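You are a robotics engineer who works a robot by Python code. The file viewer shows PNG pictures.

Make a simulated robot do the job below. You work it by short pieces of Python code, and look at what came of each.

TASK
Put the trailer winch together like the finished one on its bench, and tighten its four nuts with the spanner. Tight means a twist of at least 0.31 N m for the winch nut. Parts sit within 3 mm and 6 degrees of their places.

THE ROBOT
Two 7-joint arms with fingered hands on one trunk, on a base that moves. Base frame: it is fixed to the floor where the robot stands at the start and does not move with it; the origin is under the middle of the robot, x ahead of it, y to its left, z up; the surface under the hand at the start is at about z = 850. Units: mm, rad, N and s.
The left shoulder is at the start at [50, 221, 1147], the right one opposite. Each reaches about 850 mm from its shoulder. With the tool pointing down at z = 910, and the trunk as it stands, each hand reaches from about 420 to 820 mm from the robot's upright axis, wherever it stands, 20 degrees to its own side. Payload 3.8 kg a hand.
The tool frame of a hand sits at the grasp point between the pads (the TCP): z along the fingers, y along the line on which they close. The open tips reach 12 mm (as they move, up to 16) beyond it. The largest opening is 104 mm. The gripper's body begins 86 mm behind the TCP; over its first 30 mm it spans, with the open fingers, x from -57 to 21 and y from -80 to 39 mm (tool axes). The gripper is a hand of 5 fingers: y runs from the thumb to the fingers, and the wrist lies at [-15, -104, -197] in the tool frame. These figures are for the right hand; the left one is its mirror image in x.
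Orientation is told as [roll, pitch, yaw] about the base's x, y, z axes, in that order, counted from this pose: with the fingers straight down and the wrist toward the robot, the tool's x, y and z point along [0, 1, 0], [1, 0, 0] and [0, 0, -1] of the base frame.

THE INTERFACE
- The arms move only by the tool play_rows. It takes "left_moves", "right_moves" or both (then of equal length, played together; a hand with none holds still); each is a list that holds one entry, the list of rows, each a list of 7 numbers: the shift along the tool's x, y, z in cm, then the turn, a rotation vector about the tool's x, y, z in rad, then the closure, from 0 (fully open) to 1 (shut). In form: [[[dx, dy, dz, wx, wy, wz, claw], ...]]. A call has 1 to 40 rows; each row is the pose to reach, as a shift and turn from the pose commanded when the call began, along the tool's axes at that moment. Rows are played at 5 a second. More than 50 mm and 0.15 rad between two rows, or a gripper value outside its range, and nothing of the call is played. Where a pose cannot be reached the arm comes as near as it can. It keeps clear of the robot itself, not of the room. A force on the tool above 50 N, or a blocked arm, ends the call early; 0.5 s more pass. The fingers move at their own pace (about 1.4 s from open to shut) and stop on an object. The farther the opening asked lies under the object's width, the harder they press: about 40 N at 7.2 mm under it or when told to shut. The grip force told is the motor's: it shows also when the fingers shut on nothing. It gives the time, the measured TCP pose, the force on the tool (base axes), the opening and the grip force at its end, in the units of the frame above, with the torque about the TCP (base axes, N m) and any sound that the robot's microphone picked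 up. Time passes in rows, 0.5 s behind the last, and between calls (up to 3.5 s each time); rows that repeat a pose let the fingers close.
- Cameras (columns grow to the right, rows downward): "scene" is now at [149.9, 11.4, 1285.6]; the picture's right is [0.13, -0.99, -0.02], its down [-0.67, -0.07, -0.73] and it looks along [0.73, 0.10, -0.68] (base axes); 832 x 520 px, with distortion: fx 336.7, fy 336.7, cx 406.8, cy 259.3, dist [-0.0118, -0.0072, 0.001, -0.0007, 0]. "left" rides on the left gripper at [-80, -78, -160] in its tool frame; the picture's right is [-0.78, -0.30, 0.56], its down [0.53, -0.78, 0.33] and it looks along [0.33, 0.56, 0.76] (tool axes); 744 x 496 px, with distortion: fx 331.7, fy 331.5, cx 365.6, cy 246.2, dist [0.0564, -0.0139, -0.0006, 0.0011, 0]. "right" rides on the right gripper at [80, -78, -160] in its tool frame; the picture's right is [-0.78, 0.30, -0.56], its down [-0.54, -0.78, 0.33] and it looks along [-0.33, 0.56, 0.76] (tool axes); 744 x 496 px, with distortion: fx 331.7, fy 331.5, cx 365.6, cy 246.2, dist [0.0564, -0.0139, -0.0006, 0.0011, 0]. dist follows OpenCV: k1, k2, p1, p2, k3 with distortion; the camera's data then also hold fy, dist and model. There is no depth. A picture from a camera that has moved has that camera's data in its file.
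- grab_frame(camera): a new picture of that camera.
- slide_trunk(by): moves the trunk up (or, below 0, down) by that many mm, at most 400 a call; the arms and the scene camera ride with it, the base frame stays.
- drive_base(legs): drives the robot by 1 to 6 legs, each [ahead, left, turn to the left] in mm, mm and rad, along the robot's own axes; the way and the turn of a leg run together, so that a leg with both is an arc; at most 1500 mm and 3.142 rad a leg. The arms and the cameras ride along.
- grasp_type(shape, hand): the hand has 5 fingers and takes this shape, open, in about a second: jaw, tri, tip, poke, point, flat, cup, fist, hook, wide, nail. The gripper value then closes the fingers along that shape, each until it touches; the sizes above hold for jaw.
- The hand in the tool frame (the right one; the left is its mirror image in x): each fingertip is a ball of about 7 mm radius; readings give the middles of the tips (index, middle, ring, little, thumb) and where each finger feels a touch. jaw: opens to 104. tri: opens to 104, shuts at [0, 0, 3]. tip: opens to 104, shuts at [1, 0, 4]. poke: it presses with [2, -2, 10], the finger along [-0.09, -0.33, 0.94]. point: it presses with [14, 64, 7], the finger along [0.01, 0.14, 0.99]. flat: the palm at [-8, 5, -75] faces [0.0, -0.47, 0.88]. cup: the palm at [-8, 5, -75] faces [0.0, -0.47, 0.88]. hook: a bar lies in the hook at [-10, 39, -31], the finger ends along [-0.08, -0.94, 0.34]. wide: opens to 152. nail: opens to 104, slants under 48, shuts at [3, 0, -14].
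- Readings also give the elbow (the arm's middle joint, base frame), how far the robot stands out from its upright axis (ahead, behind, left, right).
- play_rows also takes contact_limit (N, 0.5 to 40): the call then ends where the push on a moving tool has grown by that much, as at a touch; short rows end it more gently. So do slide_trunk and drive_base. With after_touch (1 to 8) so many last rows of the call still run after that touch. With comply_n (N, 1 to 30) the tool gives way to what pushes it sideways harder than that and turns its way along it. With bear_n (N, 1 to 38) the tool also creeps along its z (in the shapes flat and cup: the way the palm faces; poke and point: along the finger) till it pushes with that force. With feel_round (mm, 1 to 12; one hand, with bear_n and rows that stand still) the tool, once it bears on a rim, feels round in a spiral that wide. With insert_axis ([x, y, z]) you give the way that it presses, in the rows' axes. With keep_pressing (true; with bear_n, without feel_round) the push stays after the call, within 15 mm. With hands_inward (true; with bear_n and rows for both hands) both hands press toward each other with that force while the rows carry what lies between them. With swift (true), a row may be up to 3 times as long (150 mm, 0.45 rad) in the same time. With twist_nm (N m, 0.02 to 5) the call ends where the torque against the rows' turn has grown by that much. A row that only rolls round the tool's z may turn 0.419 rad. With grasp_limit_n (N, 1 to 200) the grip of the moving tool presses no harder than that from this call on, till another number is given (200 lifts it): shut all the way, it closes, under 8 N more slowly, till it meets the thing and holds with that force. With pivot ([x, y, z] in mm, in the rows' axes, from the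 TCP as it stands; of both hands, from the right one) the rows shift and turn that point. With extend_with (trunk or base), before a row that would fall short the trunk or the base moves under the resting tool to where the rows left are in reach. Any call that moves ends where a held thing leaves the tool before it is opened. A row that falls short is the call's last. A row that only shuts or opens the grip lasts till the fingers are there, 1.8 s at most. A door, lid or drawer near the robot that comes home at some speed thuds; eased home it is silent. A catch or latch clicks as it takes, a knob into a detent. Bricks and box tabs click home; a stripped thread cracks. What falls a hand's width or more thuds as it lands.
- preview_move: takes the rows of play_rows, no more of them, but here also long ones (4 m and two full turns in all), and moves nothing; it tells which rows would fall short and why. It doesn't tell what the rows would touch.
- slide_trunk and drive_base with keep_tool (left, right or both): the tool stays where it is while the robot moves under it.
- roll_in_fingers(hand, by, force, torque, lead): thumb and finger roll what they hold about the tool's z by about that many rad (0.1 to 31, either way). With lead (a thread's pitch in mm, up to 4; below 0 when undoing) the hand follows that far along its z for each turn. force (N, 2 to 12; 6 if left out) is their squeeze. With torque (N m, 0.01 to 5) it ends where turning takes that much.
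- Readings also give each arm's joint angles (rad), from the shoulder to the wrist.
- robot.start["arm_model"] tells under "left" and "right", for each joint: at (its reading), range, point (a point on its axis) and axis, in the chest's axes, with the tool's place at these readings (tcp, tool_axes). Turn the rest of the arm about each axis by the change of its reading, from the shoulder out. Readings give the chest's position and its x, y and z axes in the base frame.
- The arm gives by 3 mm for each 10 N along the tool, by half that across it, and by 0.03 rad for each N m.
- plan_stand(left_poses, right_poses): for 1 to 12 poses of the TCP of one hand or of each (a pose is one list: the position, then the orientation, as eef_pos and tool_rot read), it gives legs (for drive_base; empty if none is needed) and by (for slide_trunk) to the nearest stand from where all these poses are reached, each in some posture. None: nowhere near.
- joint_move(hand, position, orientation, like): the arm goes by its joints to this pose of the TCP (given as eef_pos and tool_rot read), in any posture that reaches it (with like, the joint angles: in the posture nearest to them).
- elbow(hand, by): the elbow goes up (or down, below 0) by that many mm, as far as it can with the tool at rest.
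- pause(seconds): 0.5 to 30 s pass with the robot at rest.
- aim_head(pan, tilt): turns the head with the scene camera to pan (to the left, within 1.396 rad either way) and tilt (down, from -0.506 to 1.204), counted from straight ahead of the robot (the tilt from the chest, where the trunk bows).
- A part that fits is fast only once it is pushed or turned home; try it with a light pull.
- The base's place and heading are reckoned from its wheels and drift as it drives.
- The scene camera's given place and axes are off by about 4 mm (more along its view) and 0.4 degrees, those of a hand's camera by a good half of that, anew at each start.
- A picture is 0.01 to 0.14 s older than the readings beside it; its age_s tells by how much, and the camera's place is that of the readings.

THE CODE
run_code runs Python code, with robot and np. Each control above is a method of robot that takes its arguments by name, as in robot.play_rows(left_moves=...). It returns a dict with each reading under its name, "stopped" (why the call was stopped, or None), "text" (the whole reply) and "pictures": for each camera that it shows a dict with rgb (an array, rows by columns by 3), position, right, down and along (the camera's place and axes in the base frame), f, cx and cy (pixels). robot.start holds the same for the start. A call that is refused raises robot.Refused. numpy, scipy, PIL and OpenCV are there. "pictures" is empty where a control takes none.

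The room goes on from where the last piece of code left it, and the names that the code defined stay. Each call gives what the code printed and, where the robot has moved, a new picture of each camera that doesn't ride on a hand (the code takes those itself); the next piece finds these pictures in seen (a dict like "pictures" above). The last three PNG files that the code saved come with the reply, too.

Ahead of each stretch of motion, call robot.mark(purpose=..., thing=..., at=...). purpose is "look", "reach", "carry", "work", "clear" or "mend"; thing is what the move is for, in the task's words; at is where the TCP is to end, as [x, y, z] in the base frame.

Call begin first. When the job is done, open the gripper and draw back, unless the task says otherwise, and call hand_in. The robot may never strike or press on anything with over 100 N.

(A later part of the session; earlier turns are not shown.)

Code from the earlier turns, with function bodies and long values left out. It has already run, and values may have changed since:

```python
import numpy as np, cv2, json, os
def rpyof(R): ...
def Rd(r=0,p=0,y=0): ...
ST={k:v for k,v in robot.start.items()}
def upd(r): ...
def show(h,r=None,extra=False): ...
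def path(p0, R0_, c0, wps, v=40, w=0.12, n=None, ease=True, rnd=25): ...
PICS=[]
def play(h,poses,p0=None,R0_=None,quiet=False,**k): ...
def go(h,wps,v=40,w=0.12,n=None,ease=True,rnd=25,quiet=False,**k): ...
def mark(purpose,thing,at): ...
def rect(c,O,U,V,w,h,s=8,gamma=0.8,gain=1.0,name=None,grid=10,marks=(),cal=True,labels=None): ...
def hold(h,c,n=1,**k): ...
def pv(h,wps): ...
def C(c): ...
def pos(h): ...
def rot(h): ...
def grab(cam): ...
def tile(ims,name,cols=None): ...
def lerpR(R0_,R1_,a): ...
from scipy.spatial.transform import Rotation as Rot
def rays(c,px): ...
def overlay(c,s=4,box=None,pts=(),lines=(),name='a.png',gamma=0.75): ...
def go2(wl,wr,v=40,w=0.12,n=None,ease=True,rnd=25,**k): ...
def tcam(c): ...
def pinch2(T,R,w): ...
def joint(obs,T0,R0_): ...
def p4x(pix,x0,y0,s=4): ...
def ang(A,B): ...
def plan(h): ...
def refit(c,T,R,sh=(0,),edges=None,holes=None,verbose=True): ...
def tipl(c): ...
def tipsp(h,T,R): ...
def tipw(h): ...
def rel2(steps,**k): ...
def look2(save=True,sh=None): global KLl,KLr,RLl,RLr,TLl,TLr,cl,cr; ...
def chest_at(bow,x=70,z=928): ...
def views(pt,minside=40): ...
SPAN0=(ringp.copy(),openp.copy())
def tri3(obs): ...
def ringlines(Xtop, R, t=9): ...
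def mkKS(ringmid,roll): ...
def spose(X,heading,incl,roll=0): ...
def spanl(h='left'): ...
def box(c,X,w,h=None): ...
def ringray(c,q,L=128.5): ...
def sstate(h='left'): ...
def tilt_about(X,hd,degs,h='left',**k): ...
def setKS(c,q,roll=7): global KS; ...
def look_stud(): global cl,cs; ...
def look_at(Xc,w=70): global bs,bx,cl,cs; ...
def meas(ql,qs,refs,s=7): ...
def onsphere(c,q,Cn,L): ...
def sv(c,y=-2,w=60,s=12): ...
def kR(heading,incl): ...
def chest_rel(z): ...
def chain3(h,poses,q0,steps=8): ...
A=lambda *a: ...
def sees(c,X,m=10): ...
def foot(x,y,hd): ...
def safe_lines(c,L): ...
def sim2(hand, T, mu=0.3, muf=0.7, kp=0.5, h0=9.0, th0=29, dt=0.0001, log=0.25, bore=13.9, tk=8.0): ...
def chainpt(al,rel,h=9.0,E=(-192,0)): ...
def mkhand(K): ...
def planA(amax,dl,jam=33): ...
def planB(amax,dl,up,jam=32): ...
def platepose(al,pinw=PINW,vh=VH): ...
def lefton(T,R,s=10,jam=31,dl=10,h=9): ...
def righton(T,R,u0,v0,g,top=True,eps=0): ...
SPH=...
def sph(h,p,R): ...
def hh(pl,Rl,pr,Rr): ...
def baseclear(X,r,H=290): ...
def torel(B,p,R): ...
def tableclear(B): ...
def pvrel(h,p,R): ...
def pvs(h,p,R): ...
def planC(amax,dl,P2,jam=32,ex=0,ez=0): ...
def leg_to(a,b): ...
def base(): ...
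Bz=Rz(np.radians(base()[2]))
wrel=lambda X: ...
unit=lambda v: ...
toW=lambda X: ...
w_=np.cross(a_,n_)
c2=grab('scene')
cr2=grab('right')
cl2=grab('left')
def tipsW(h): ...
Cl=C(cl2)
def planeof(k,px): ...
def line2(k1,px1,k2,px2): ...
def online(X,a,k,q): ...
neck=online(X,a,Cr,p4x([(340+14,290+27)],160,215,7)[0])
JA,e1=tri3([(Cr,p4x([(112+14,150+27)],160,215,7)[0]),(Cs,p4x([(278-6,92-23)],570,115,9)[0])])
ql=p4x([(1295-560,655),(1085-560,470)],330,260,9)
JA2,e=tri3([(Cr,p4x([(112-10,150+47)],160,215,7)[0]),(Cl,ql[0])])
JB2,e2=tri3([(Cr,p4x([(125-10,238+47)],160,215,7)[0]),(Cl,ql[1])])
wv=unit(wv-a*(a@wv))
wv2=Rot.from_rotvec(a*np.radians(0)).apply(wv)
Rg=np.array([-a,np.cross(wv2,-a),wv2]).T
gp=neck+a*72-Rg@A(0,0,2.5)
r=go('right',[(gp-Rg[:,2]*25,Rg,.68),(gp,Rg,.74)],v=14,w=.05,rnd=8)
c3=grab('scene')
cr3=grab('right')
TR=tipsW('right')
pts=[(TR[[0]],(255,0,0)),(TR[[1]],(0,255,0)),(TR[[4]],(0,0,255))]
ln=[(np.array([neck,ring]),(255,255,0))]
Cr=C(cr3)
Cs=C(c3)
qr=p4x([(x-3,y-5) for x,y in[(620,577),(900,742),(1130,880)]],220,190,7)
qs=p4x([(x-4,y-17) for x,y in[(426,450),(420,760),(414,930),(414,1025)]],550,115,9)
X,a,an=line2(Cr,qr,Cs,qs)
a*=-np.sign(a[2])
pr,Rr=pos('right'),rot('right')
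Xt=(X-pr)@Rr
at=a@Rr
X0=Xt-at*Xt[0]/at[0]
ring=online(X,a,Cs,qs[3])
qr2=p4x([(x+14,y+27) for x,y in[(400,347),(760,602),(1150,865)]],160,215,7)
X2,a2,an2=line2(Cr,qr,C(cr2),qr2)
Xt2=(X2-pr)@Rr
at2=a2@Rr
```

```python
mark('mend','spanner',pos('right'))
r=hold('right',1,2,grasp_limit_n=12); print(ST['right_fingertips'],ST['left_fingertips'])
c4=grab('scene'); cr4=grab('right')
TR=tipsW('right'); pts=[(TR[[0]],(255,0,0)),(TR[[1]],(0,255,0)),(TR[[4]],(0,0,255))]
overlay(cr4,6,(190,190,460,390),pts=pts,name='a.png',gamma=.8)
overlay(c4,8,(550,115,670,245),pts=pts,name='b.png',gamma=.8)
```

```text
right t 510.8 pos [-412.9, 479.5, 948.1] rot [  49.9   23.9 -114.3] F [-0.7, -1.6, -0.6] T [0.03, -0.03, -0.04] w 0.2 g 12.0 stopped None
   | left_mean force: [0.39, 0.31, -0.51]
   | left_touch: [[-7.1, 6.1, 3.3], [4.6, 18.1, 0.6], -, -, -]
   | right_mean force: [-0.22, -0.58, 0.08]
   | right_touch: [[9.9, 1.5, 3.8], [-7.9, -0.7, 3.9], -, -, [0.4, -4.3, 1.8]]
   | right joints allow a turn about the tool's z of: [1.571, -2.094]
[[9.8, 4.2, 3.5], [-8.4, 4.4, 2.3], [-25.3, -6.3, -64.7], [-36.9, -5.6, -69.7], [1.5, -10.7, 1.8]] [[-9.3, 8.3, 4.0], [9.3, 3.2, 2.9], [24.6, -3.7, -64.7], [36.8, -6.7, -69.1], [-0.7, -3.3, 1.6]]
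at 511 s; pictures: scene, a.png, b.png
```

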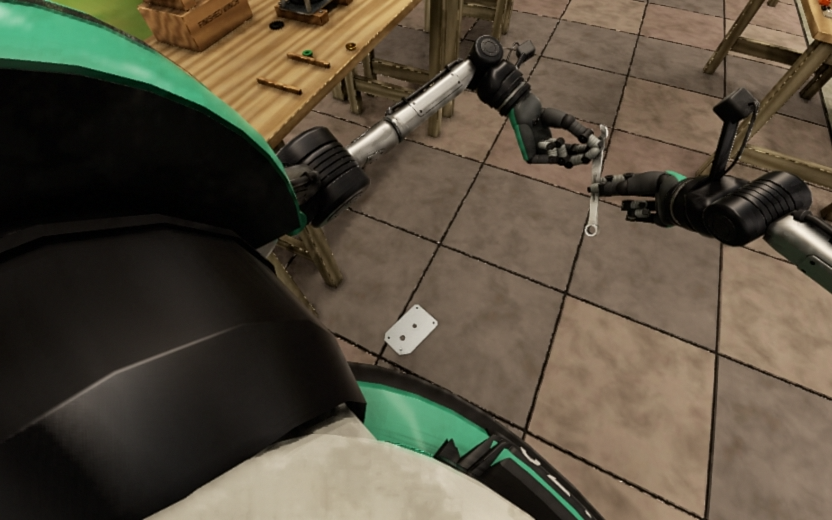

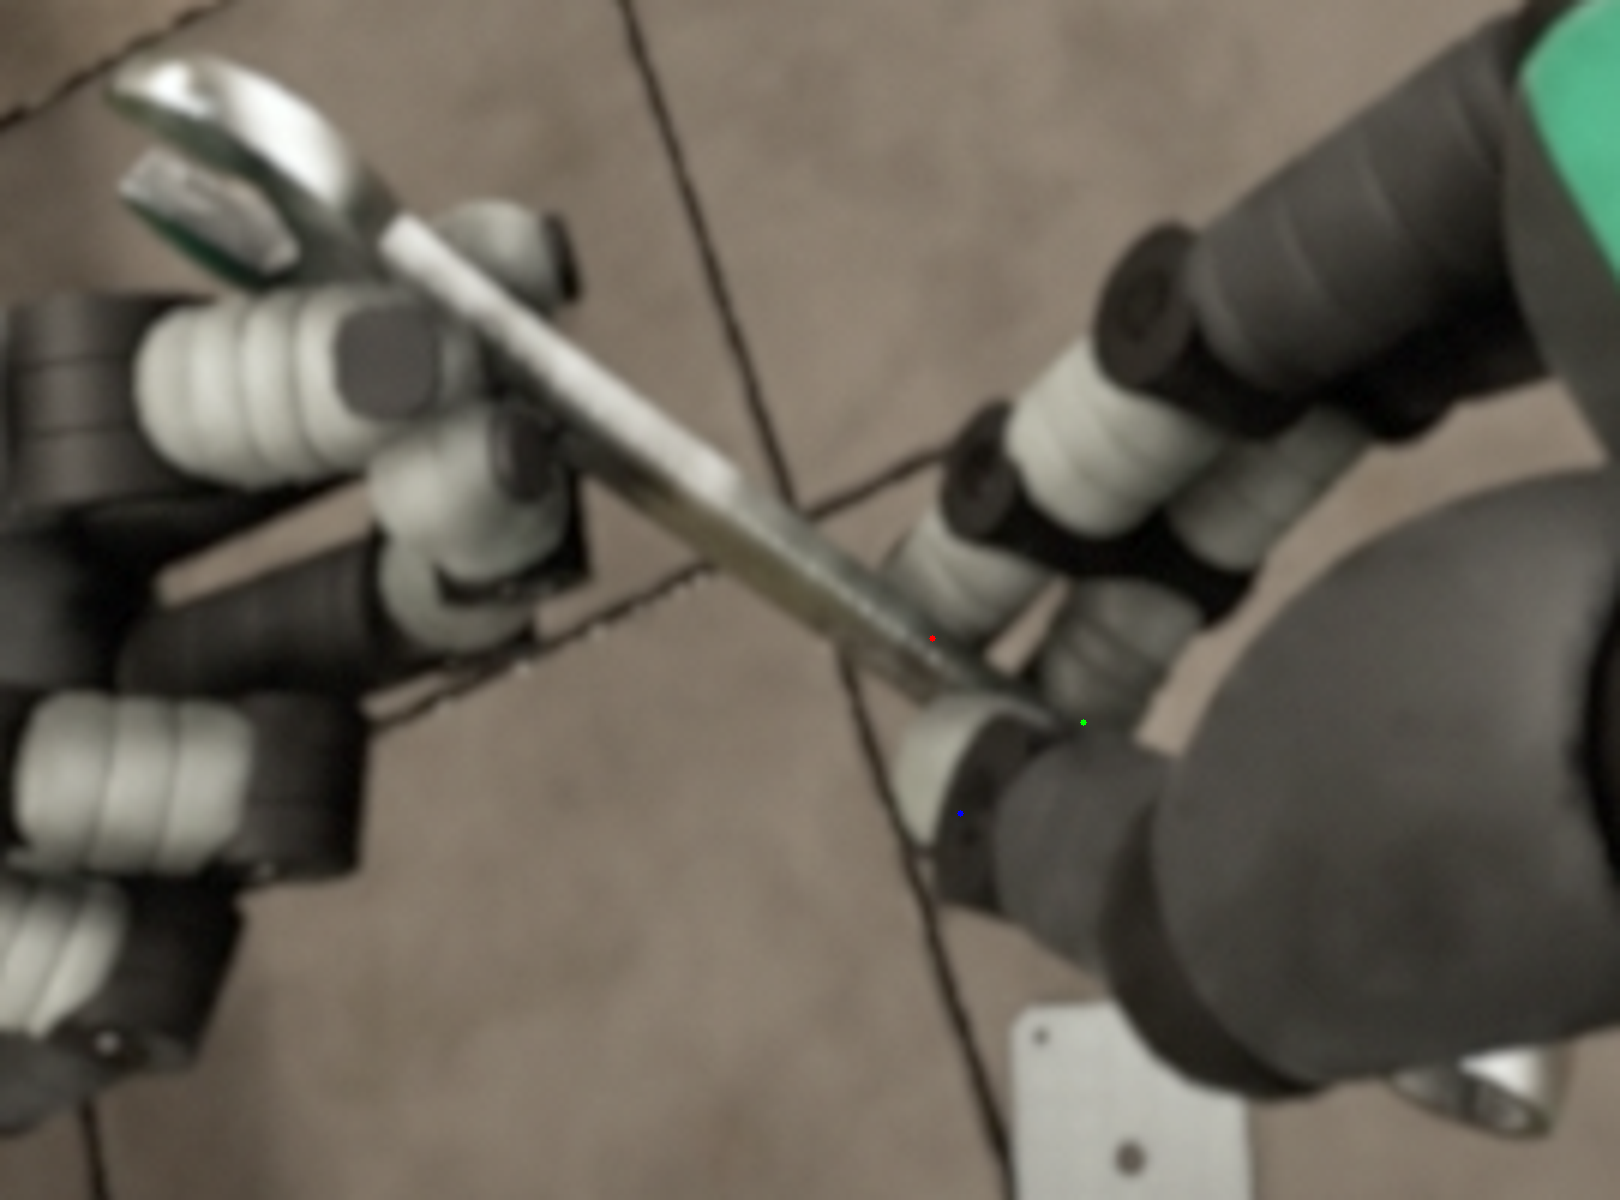

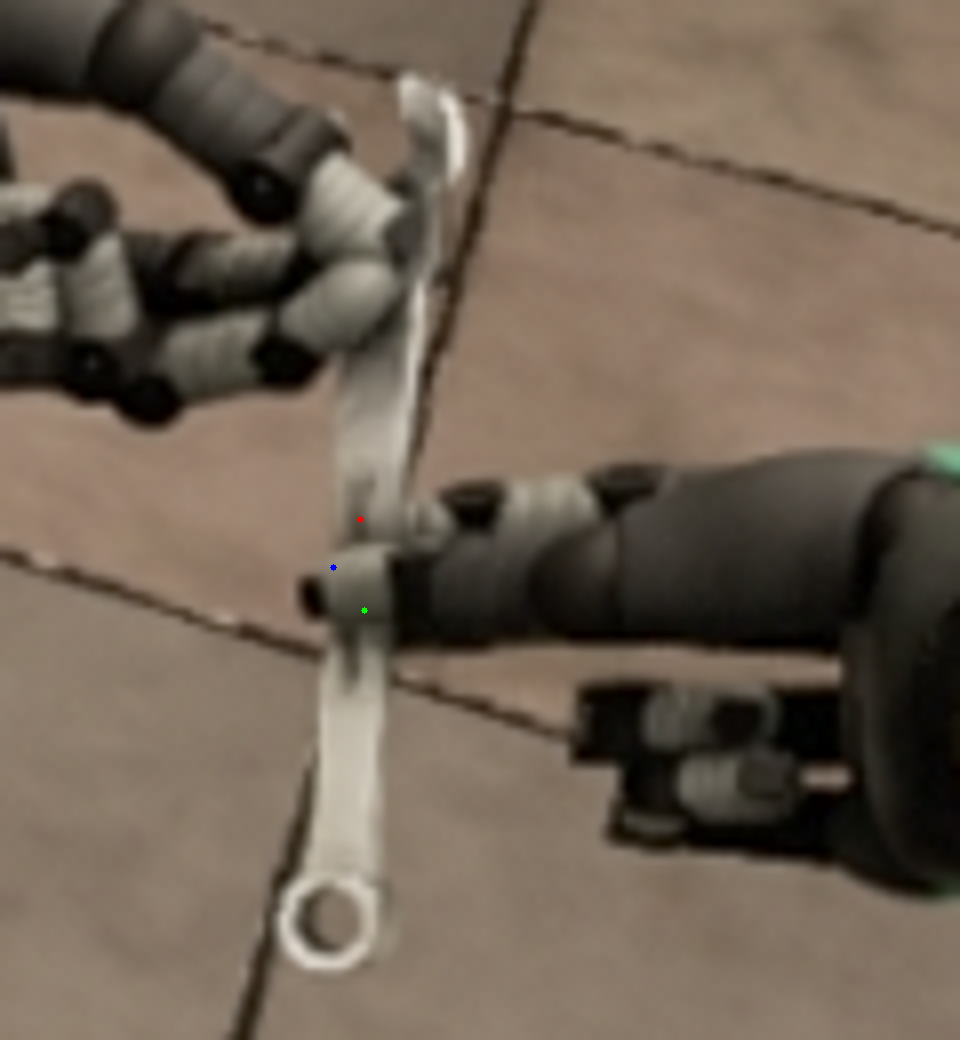

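```python
Cr=C(cr4); Cs=C(c4)
qr=p4x([(x+3,y+22) for x,y in[(560,385),(740,520),(880,625)]],190,190,6)
qs=p4x([(x-12,y-18) for x,y in[(376,400),(353,720),(346,840),(331,920)]],550,115,8)
X,a,an=line2(Cr,qr,Cs,qs); a*=-np.sign(a[2])
pr,Rr=pos('right'),rot('right')
Xt=(X-pr)@Rr; at=a@Rr; X0=Xt-at*Xt[0]/at[0]; print('angle',an,'shank in tool',X0,at)
ring=online(X,a,Cs,qs[3]); print('ring in tool',(ring-pr)@Rr)
# with the plane y=-3 known from the touches
for q in qs:
    o,D=rays(Cs,[q]); ot=(o-pr)@Rr; dt=D[0]@Rr; print('scene on y=-3',(ot+dt*(-3-ot[1])/dt[1]).round(1))
for q in qr:
    o,D=rays(Cr,[q]); ot=(o-pr)@Rr; dt=D[0]@Rr; print('right on y=-3',(ot+dt*(-3-ot[1])/dt[1]).round(1))
print(ST['text'])
```

```text
angle 37.893369451821975 shank in tool [ 0.   -3.29  4.62] [-0.99 -0.11 -0.  ]
ring in tool [-61.38 -10.     4.45]
scene on y=-3 [40.7 -3.   3. ]
scene on y=-3 [-21.7  -3.    5.5]
scene on y=-3 [-46.1  -3.    6.1]
scene on y=-3 [-62.7  -3.    8.6]
right on y=-3 [54.4 -3.  -6.2]
right on y=-3 [33.6 -3.  -1.8]
right on y=-3 [15.5 -3.   1.9]
time: 510.8
left_eef_pos: [-377.6, 446.7, 992.9]
left_tool_rot: [3.133, 1.37, 3.048]
left_wrist_force: [0.5, 1.2, -0.4]
left_mean force: [0.39, 0.31, -0.51]
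left_wrist_torque: [0.07, -0.02, 0.02]
left_gripper_width: 0.4
left_gripper_force: 11.4
left_shape: tri
left_fingertips: [[-9.3, 8.3, 4.0], [9.3, 3.2, 2.9], [24.6, -3.7, -64.7], [36.8, -6.7, -69.1], [-0.7, -3.3, 1.6]]
left_touch: [[-7.1, 6.1, 3.3], [4.6, 18.1, 0.6], -, -, -]
left_joint angles: [0.733, 0.454, -0.326, 1.051, 1.674, -1.513, 1.684]
left_elbow: [-118.6, 769.1, 1054.7]
right_eef_pos: [-412.9, 479.5, 948.1]
right_tool_rot: [0.871, 0.417, -1.995]
right_wrist_force: [-0.7, -1.6, -0.6]
right_mean force: [-0.22, -0.58, 0.08]
right_wrist_torque: [0.03, -0.03, -0.04]
right_gripper_width: 0.2
right_gripper_force: 12.0
right_shape: tri
right_fingertips: [[9.8, 4.2, 3.5], [-8.4, 4.4, 2.3], [-25.3, -6.3, -64.7], [-36.9, -5.6, -69.7], [1.5, -10.7, 1.8]]
right_touch: [[9.9, 1.5, 3.8], [-7.9, -0.7, 3.9], -, -, [0.4, -4.3, 1.8]]
right_joint angles: [1.283, 0.459, -1.564, 1.538, 0.927, -0.698, 2.018]
right_elbow: [-786.4, 800.0, 1154.4]
right joints allow a turn about the tool's z of: [1.571, -2.094]
trunk travel left (down, up): [-318.0, 138.0]
robot x, y, heading: [-421.5, 1033.4, -1.727]
stands out: [596.0, 382.0, 405.0, 388.0]
chest position: [-419.0, 1048.9, 1247.4]
chest axes: [[-0.1538, -0.9867, -0.0519], [0.9881, -0.154, -0.0001], [-0.0079, -0.0513, 0.9987]]
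head pan, tilt: [0.752, 1.0]
at 511 s; pictures: none, as the robot has not moved
```

```python
print(SPAN0)
cand=[(round(np.linalg.norm(C(k)['position']-A(565,-401,853))),k['id'],k['cam']) for k in PICS[:215] if sees(k,A(565,-401,853))]
print(sorted(cand)[:8])
```

```text
(array([ 427.3, -422.5,  855. ]), array([ 575.5, -399.5,  855. ]))
[(170, 180, 'right'), (191, 179, 'right'), (192, 181, 'right'), (288, 177, 'right'), (305, 48, 'right'), (307, 47, 'right'), (311, 33, 'right'), (311, 45, 'right')]
at 511 s; pictures: none, as the robot has not moved
```

```python
U=unit(SPAN0[1]-SPAN0[0]); V=A(-U[1],U[0],0)
tile([rect(PICS[i],SPAN0[0]+U*140+A(0,0,1),U,V,60,46,15,grid=5,labels=(140,0)) for i in(180,179)],'a.png')
tile([rect(PICS[i],SPAN0[0]+U*75+A(0,0,1),U,V,190,40,9,grid=10,labels=(75,0)) for i in(180,179)],'b.png',cols=1)
```

```text
at 511 s; pictures: a.png, b.png
```

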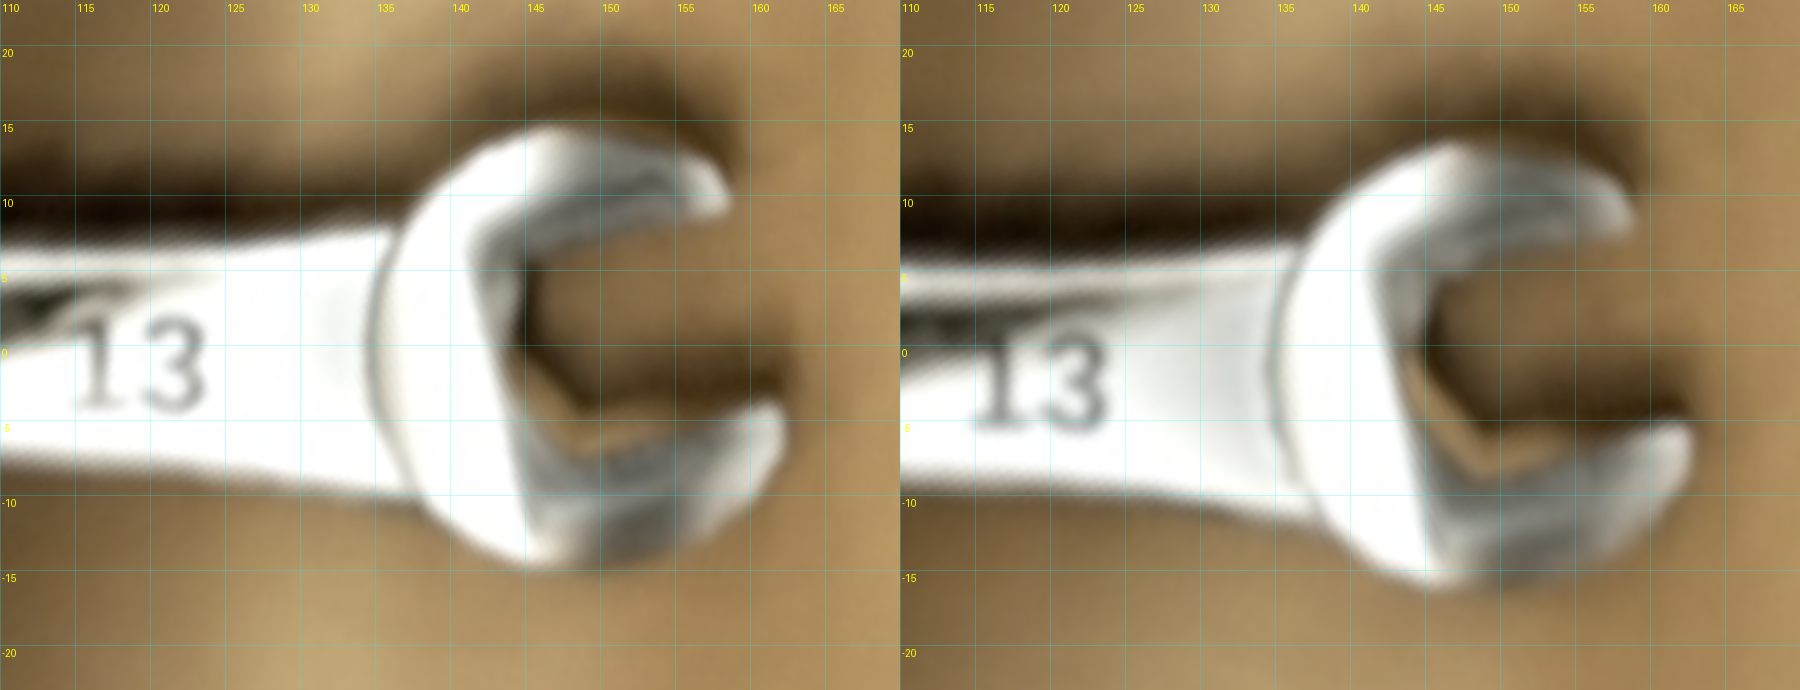

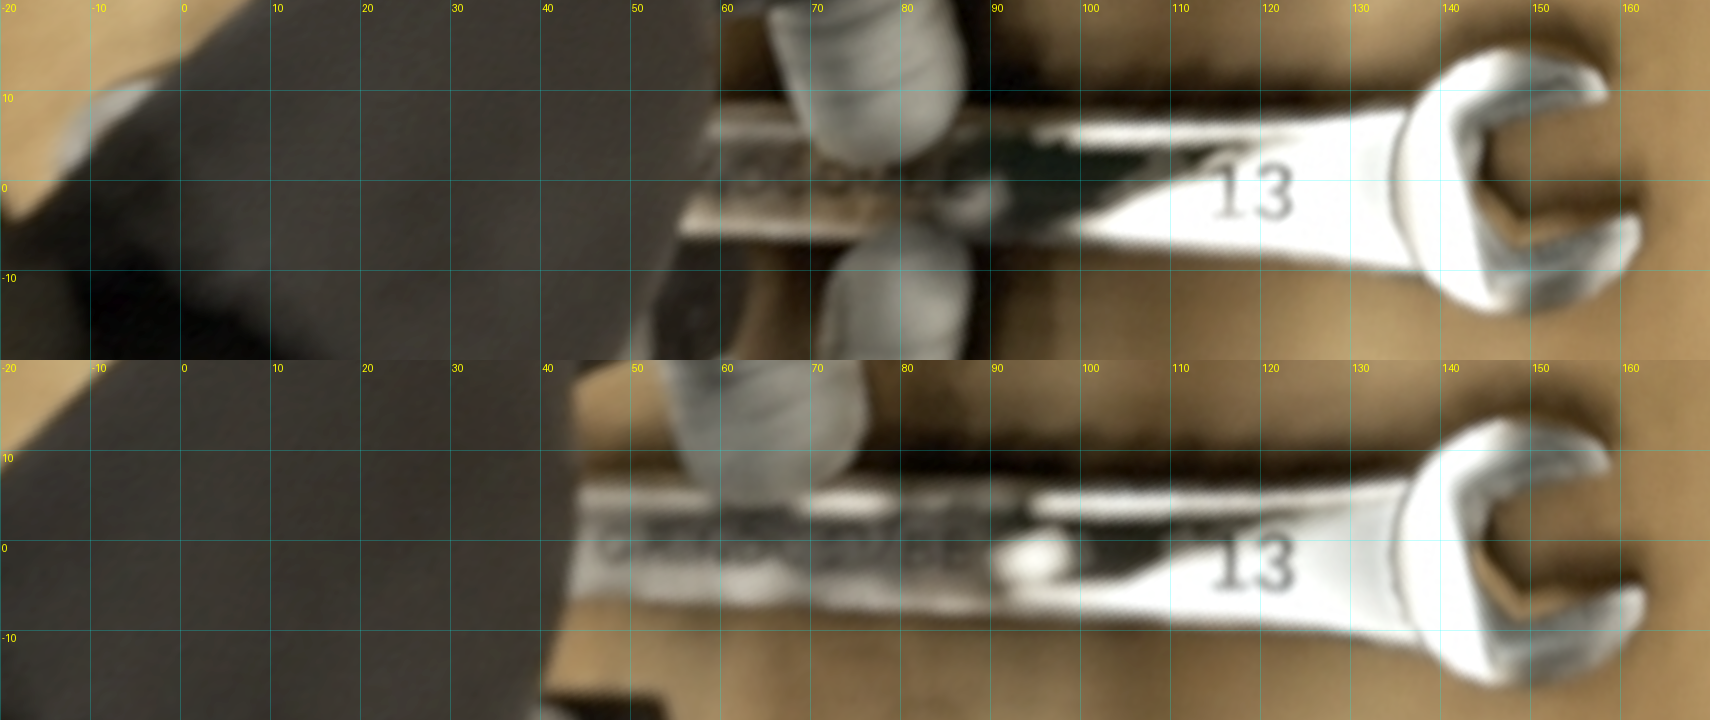

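```python
pr,Rr=pos('right'),rot('right')
ringT=A(-61.5,-7,4.5); aT=unit(A(-1,-.06,0)); nT=unit(A(-.06,1,0))
def keypose(ringW,aW,nW,s,dl=0):
    R=np.array([np.cross(nW,aW),nW,aW]).T@Rot.from_euler('x',-dl,degrees=True).as_matrix()
    return ringW-aW*s-R@A(0,0,3),R
pk,Rk=keypose(pr+Rr@ringT,Rr@aT,Rr@nT,185,0)
pl,Rl=pos('left'),rot('left')
w1=pl-Rl[:,2]*22; w2=pl-Rl[:,2]*55+A(0,0,25); w3=pk-Rk[:,2]*15+Bz@A(0,25,0)
print(np.degrees(rpyof(Bz.T@Rk)).round(),wrel(pk),pv('left',[(w1,Rl),(w2,lerpR(Rl,Rk,.3)),(w3,lerpR(Rl,Rk,.85)),(pk,Rk)]))
poses=path(pl,Rl,1,[(pl-Rl[:,2]*3,Rl,.8),(w1,Rl,.7)],n=5,rnd=3)+path(w1,Rl,.7,[(w2,lerpR(Rl,Rk,.3),.7),(w3,lerpR(Rl,Rk,.85),.7),(pk,Rk,.72)],v=25,w=.11)
print(len(poses),min(hh(p_,R_,pr,Rr) for p_,R_,_ in poses))
sp=np.array([pr+Rr@(ringT-aT*s) for s in range(0,165,5)])
print([round(min((np.linalg.norm(sph('left',p_,R_)[0][:,None]-sp[None],axis=2)-SPH[:,3][:,None]).ravel())) for p_,R_,_ in poses])
```

```text
[-41.  26. -18.] [ 608.56  165.27 1031.97] left hand would fall short: row 3 (row 3: the arm is stretched; short by 18.0 mm and 0.244 rad; another posture of the arm reaches the last pose; with extend_with the robot looks for a place from which the rows are in reach)
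23 30.29905370733779
[-1, 2, 7, 9, 11, 13, 17, 20, 24, 27, 28, 27, 26, 26, 28, 31, 35, 40, 41, 37, 27, 21, 19]
at 511 s; pictures: scene
```

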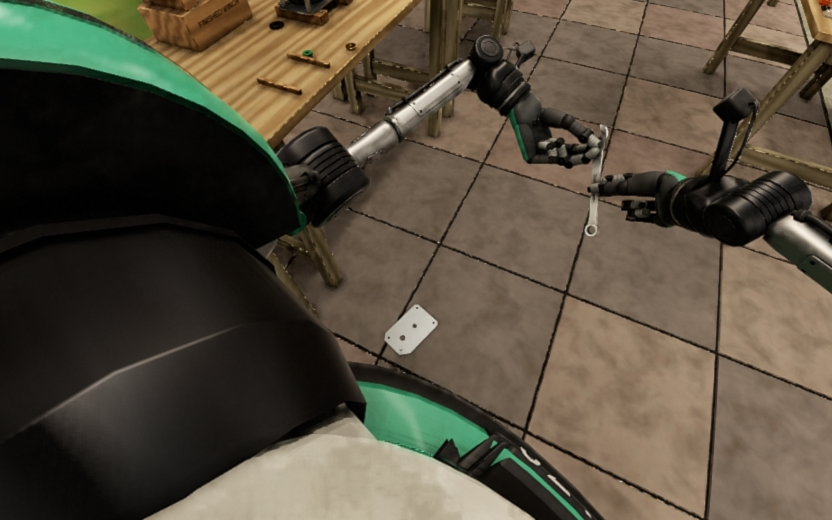

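```python
pr2=toW((490,20,905)); Rr2=Bz@Rd(68,8,0)
pk,Rk=keypose(pr2+Rr2@ringT,Rr2@aT,Rr2@nT,185,0)
w3=pk-Rk[:,2]*10+Bz@A(0,30,0)
print(np.degrees(rpyof(Bz.T@Rk)).round(),wrel(pk),pv('left',[(w1,Rl),(w2,lerpR(Rl,Rk,.2)),(w3,lerpR(Rl,Rk,.8)),(pk,Rk)]),pv('right',[(pr2,Rr2)]))
```

```text
[-22.  11.  -1.] [ 510.26   71.43 1018.58] every row is in reach every row is in reach
at 511 s; pictures: scene
```

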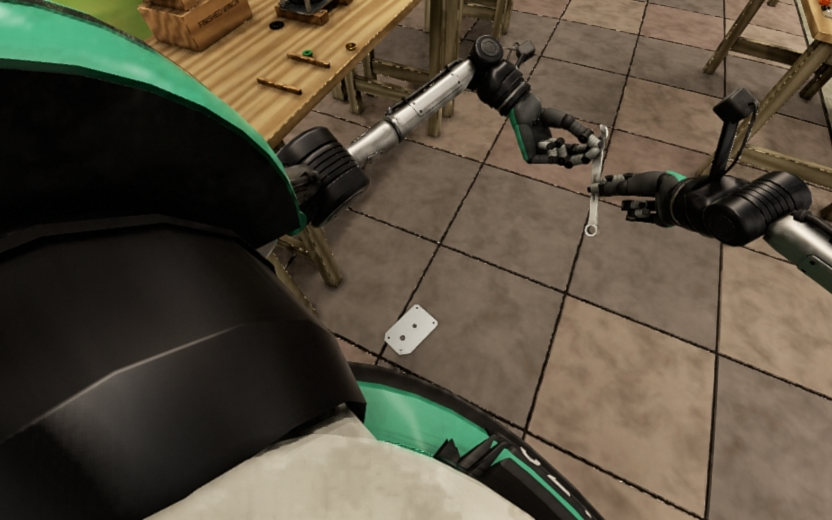

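```python
mark('mend','spanner',pk)
r=play('left',path(pl,Rl,1,[(pl-Rl[:,2]*2,Rl,.82),(w1,Rl,.7)],n=6,rnd=2)); print(ST['right_fingertips'])
if 'right_touch' in r['text'] and r['stopped'] is None:
    r=go2([(w2,lerpR(Rl,Rk,.2),.7),(w3,lerpR(Rl,Rk,.8),.7),(pk,Rk,.72)],[(pr2,Rr2,1)],v=28,w=.11)
    r=upd(robot.aim_head(pan=0.1,tilt=0.75)); print(ST['right_fingertips'],ST.get('right_touch'))
c5=grab('scene'); cr5=grab('right'); cl5=grab('left')
overlay(c5,2,name='a.png'); overlay(cl5,2,name='b.png'); overlay(cr5,2,name='c.png')
```

```text
left t 512.5 pos [-355.5, 443.9, 988.5] rot [179.7  78.4 174.8] F [0.6, -1.4, 0.5] T [-0.03, -0.04, -0.01] w 30.1 g 0.1 stopped None
   | right_touch: [[9.9, -0.5, 3.6], [-8.1, -0.7, 3.8], -, -, [-0.2, -3.9, 3.6]]
   | left joints allow a turn about the tool's z of: [2.269, -0.349]
[[9.8, 4.2, 3.5], [-8.2, 4.0, 4.2], [-25.2, -4.0, -65.8], [-37.0, -4.8, -69.9], [1.5, -10.7, 1.8]]
left t 517.0 pos [-432.0, 518.7, 1017.7] rot [ -22.1   11.2 -100.4] F [-0.4, -0.6, -0.2] T [0.0, 0.0, -0.05] w 29.4 g 0.0 stopped None
   | right_touch: [[10.2, 0.5, 4.8], [-8.3, -0.3, 4.2], -, -, [-0.4, -3.7, 3.0]]
   | left joints allow a turn about the tool's z of: [2.443, -2.269]
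   | right joints allow a turn about the tool's z of: [2.618, -1.745]
right t 517.0 pos [-478.7, 544.7, 905.9] rot [ 67.8   8.  -99.1] F [-0.2, -0.8, 0.3] T [0.02, 0.05, 0.01] w 0.1 g 11.5 stopped None
   | right_touch: [[10.2, 0.5, 4.8], [-8.3, -0.3, 4.2], -, -, [-0.4, -3.7, 3.0]]
   | left joints allow a turn about the tool's z of: [2.443, -2.269]
   | right joints allow a turn about the tool's z of: [2.618, -1.745]
[[9.8, 4.2, 3.5], [-10.0, 5.3, 4.3], [-25.2, -4.0, -65.8], [-37.0, -4.8, -69.9], [1.5, -10.7, 1.8]] [[10.3, 0.1, 3.7], [-10.7, 0.3, 3.6], None, None, [-0.6, -4.2, 3.1]]
at 518 s; pictures: scene, a.png, b.png, c.png
```

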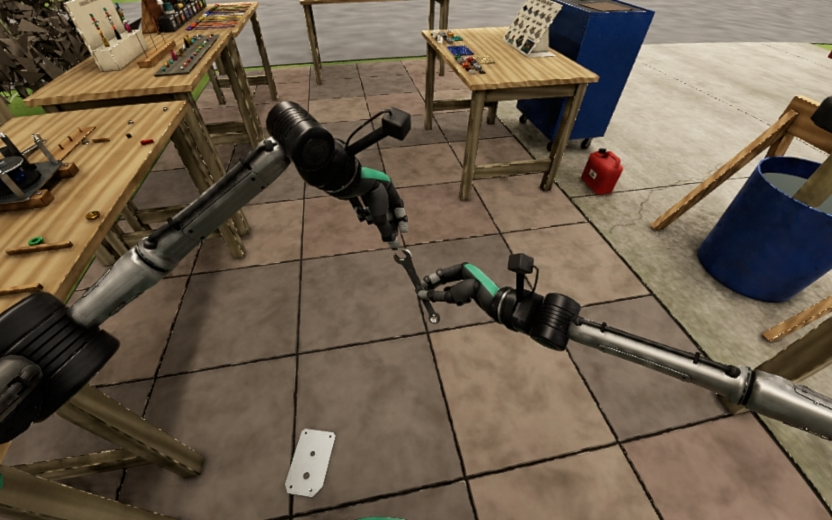

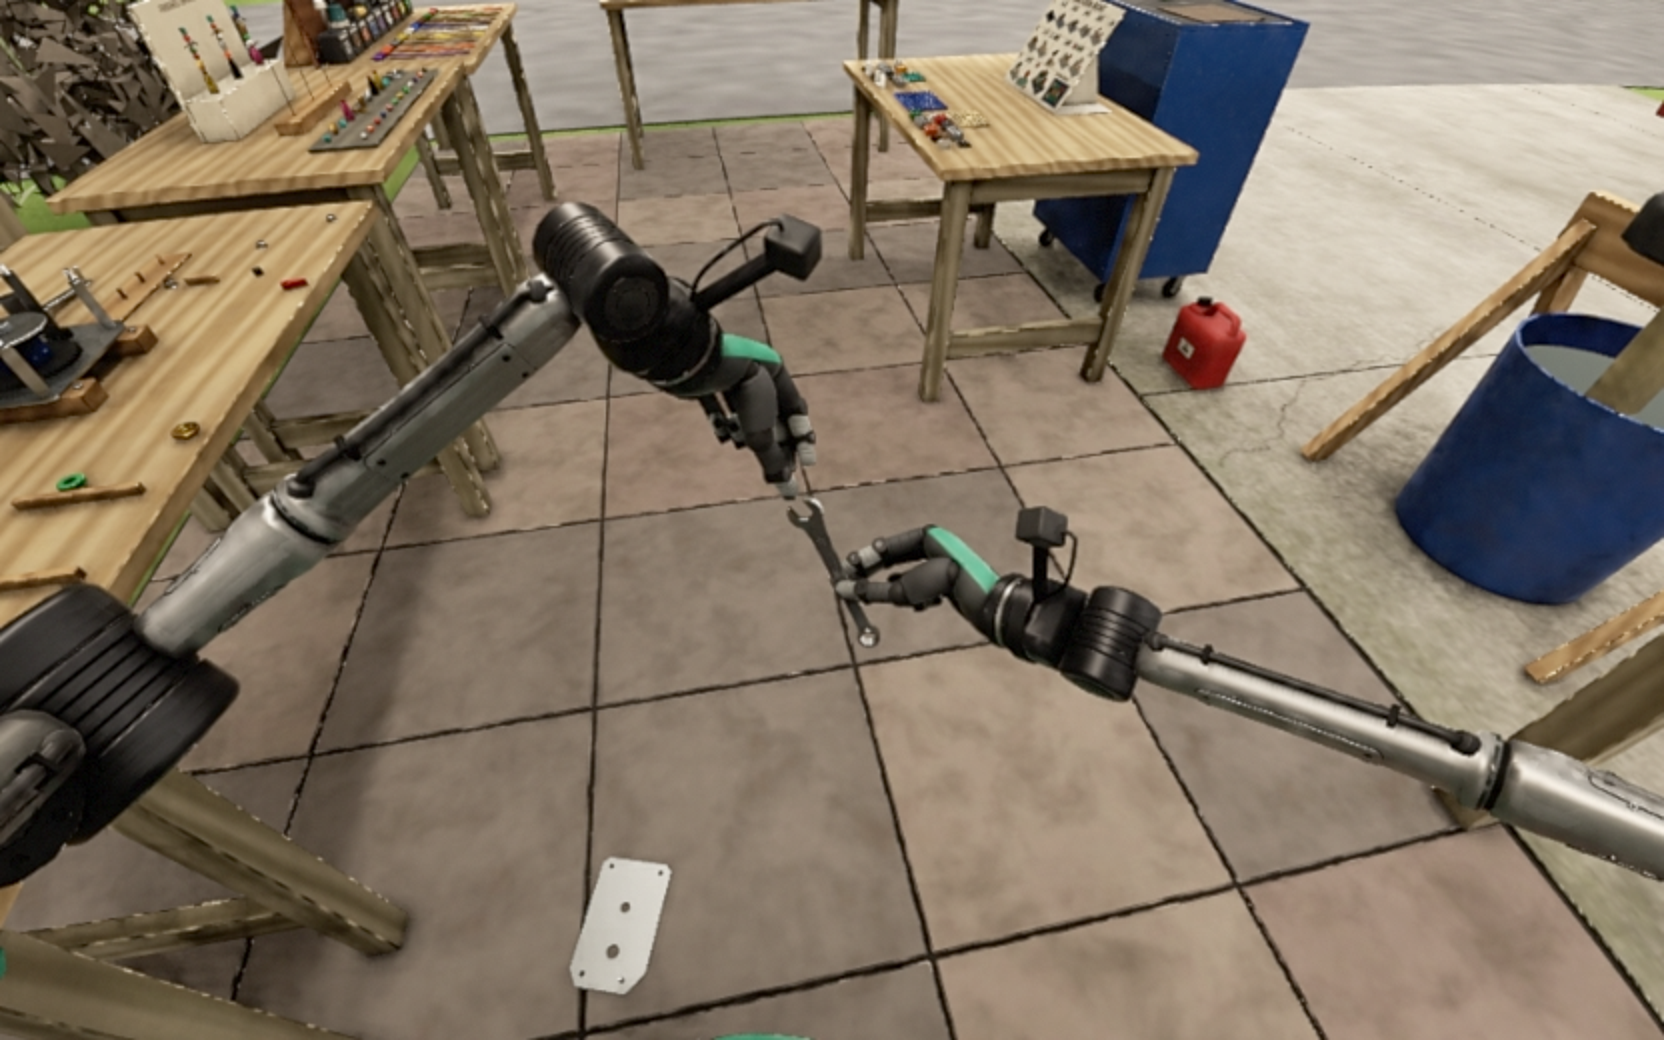

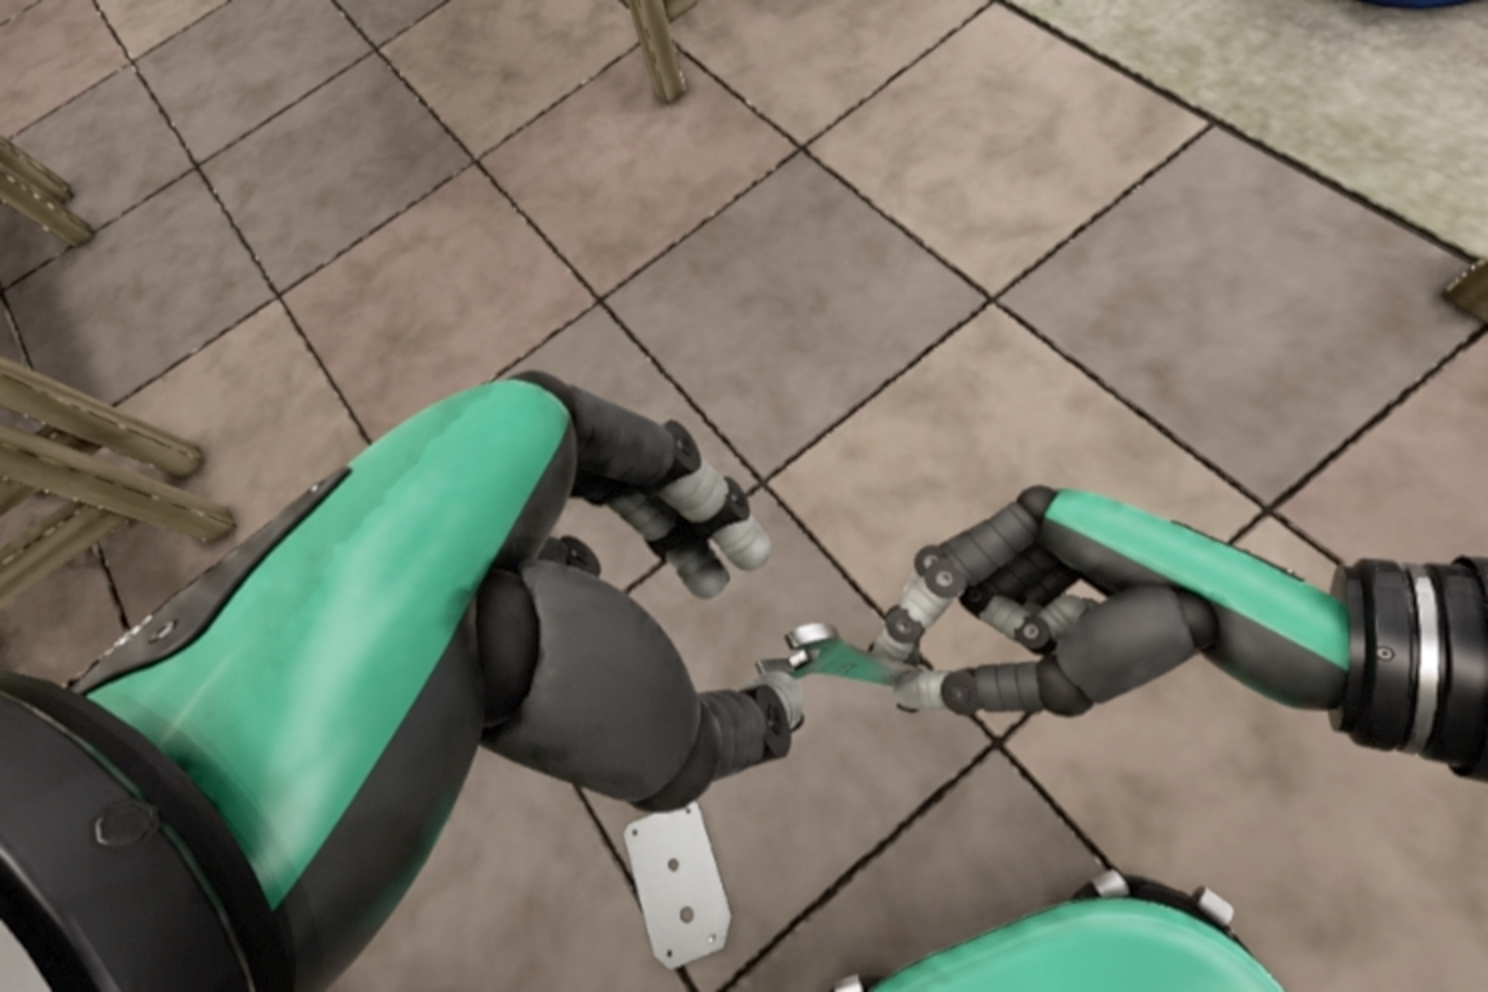

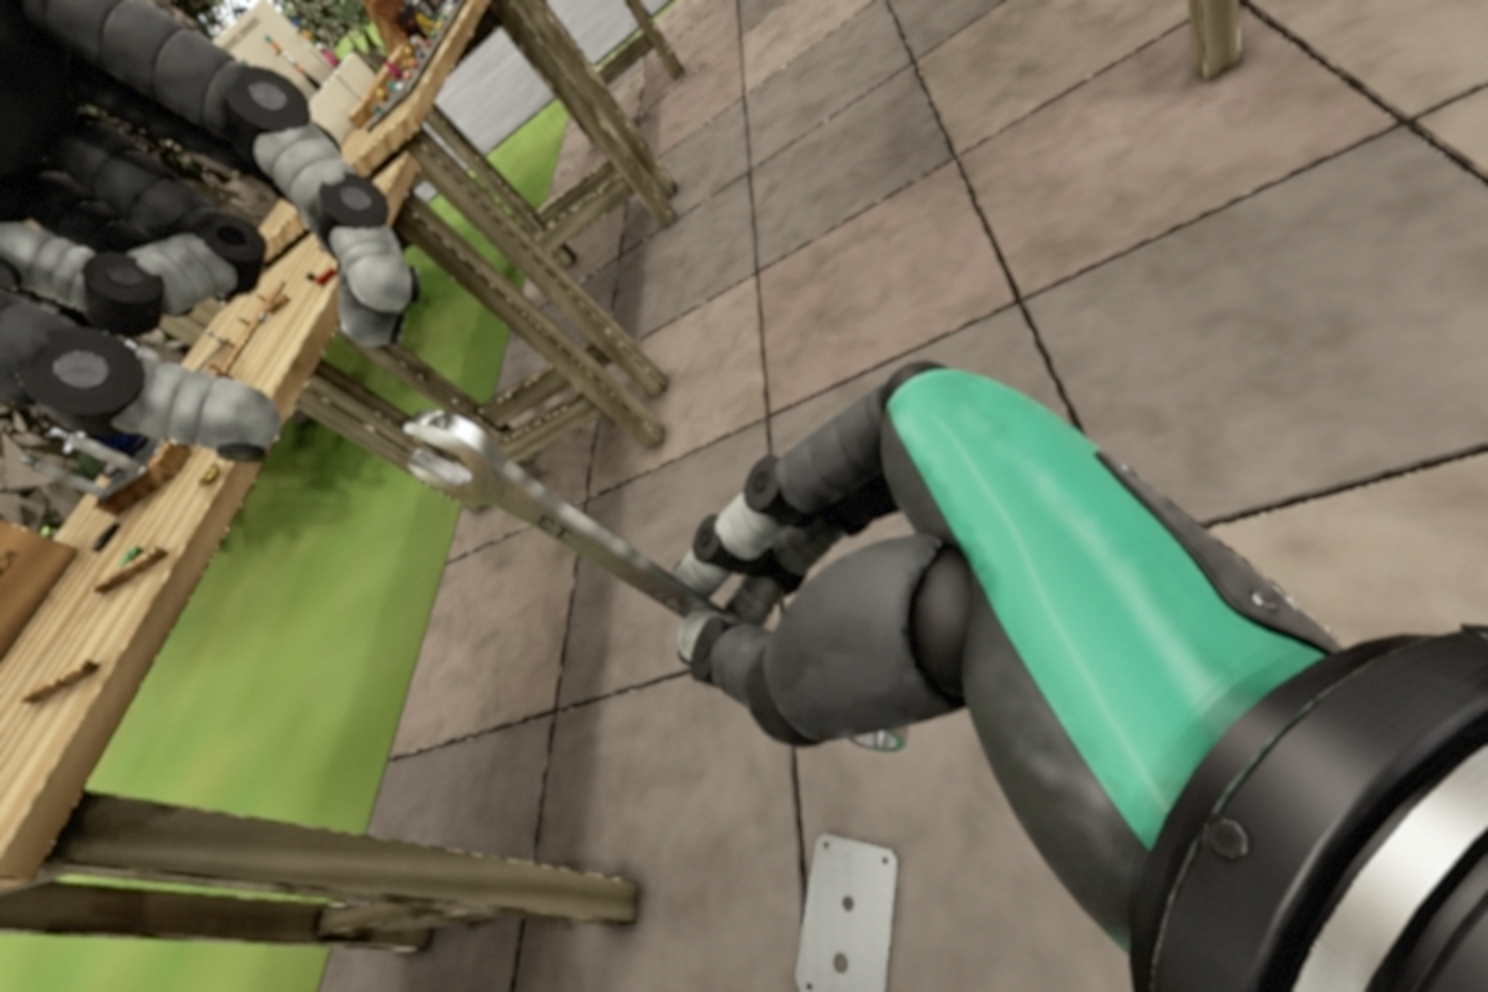

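```python
# spanner outline: s from ring (x), w across (y), t thickness (z)
th_=np.radians(np.linspace(60,300,25)); HEAD=np.c_[149.5+14.6*np.cos(np.radians(np.linspace(50,335,30))),14.6*np.sin(np.radians(np.linspace(50,335,30)))]
HEAD=np.r_[HEAD,[[162,-4],[148.5,-7.2],[143,-1.6],[145,5.6],[158.5,9.2],HEAD[0]]]
def spanlines(ringW,aW,nW,sgn=1,ht=3.2):
    wv=np.cross(nW,aW)*sgn
    f=lambda Q,t:ringW-np.outer(Q[:,0],aW)+np.outer(Q[:,1],wv)+t*nW
    t=np.linspace(0,2*np.pi,25); Rg_=np.c_[np.cos(t),np.sin(t)]
    sh=np.array([[10,5],[100,6],[136,8.2],[136,-8.2],[100,-6],[10,-5]],float)
    return [(f(HEAD,-ht),(255,0,0)),(f(HEAD,ht),(0,0,255)),(f(Rg_*10.5,-4),(255,0,0)),(f(Rg_*6.9,-4),(255,0,0)),(f(sh,-2.2),(255,255,0))]
def tippts(*hs):
    out=[]
    for h in hs:
        T_=tipsW(h); out+=[(T_[[0]],(255,0,0)),(T_[[1]],(0,255,0)),(T_[[4]],(0,0,255))]
    return out
pr,Rr=pos('right'),rot('right')
SP=(pr+Rr@ringT,Rr@aT,Rr@nT)
overlay(c5,11,(375,205,465,335),pts=tippts('left','right'),name='a.png',gamma=.7)
overlay(cl5,10,(330,250,490,380),pts=tippts('left','right'),name='b.png',gamma=.8)
overlay(cr5,6,(90,100,390,350),pts=tippts('left','right'),name='c.png',gamma=.8)
```

```text
at 518 s; pictures: a.png, b.png, c.png
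```

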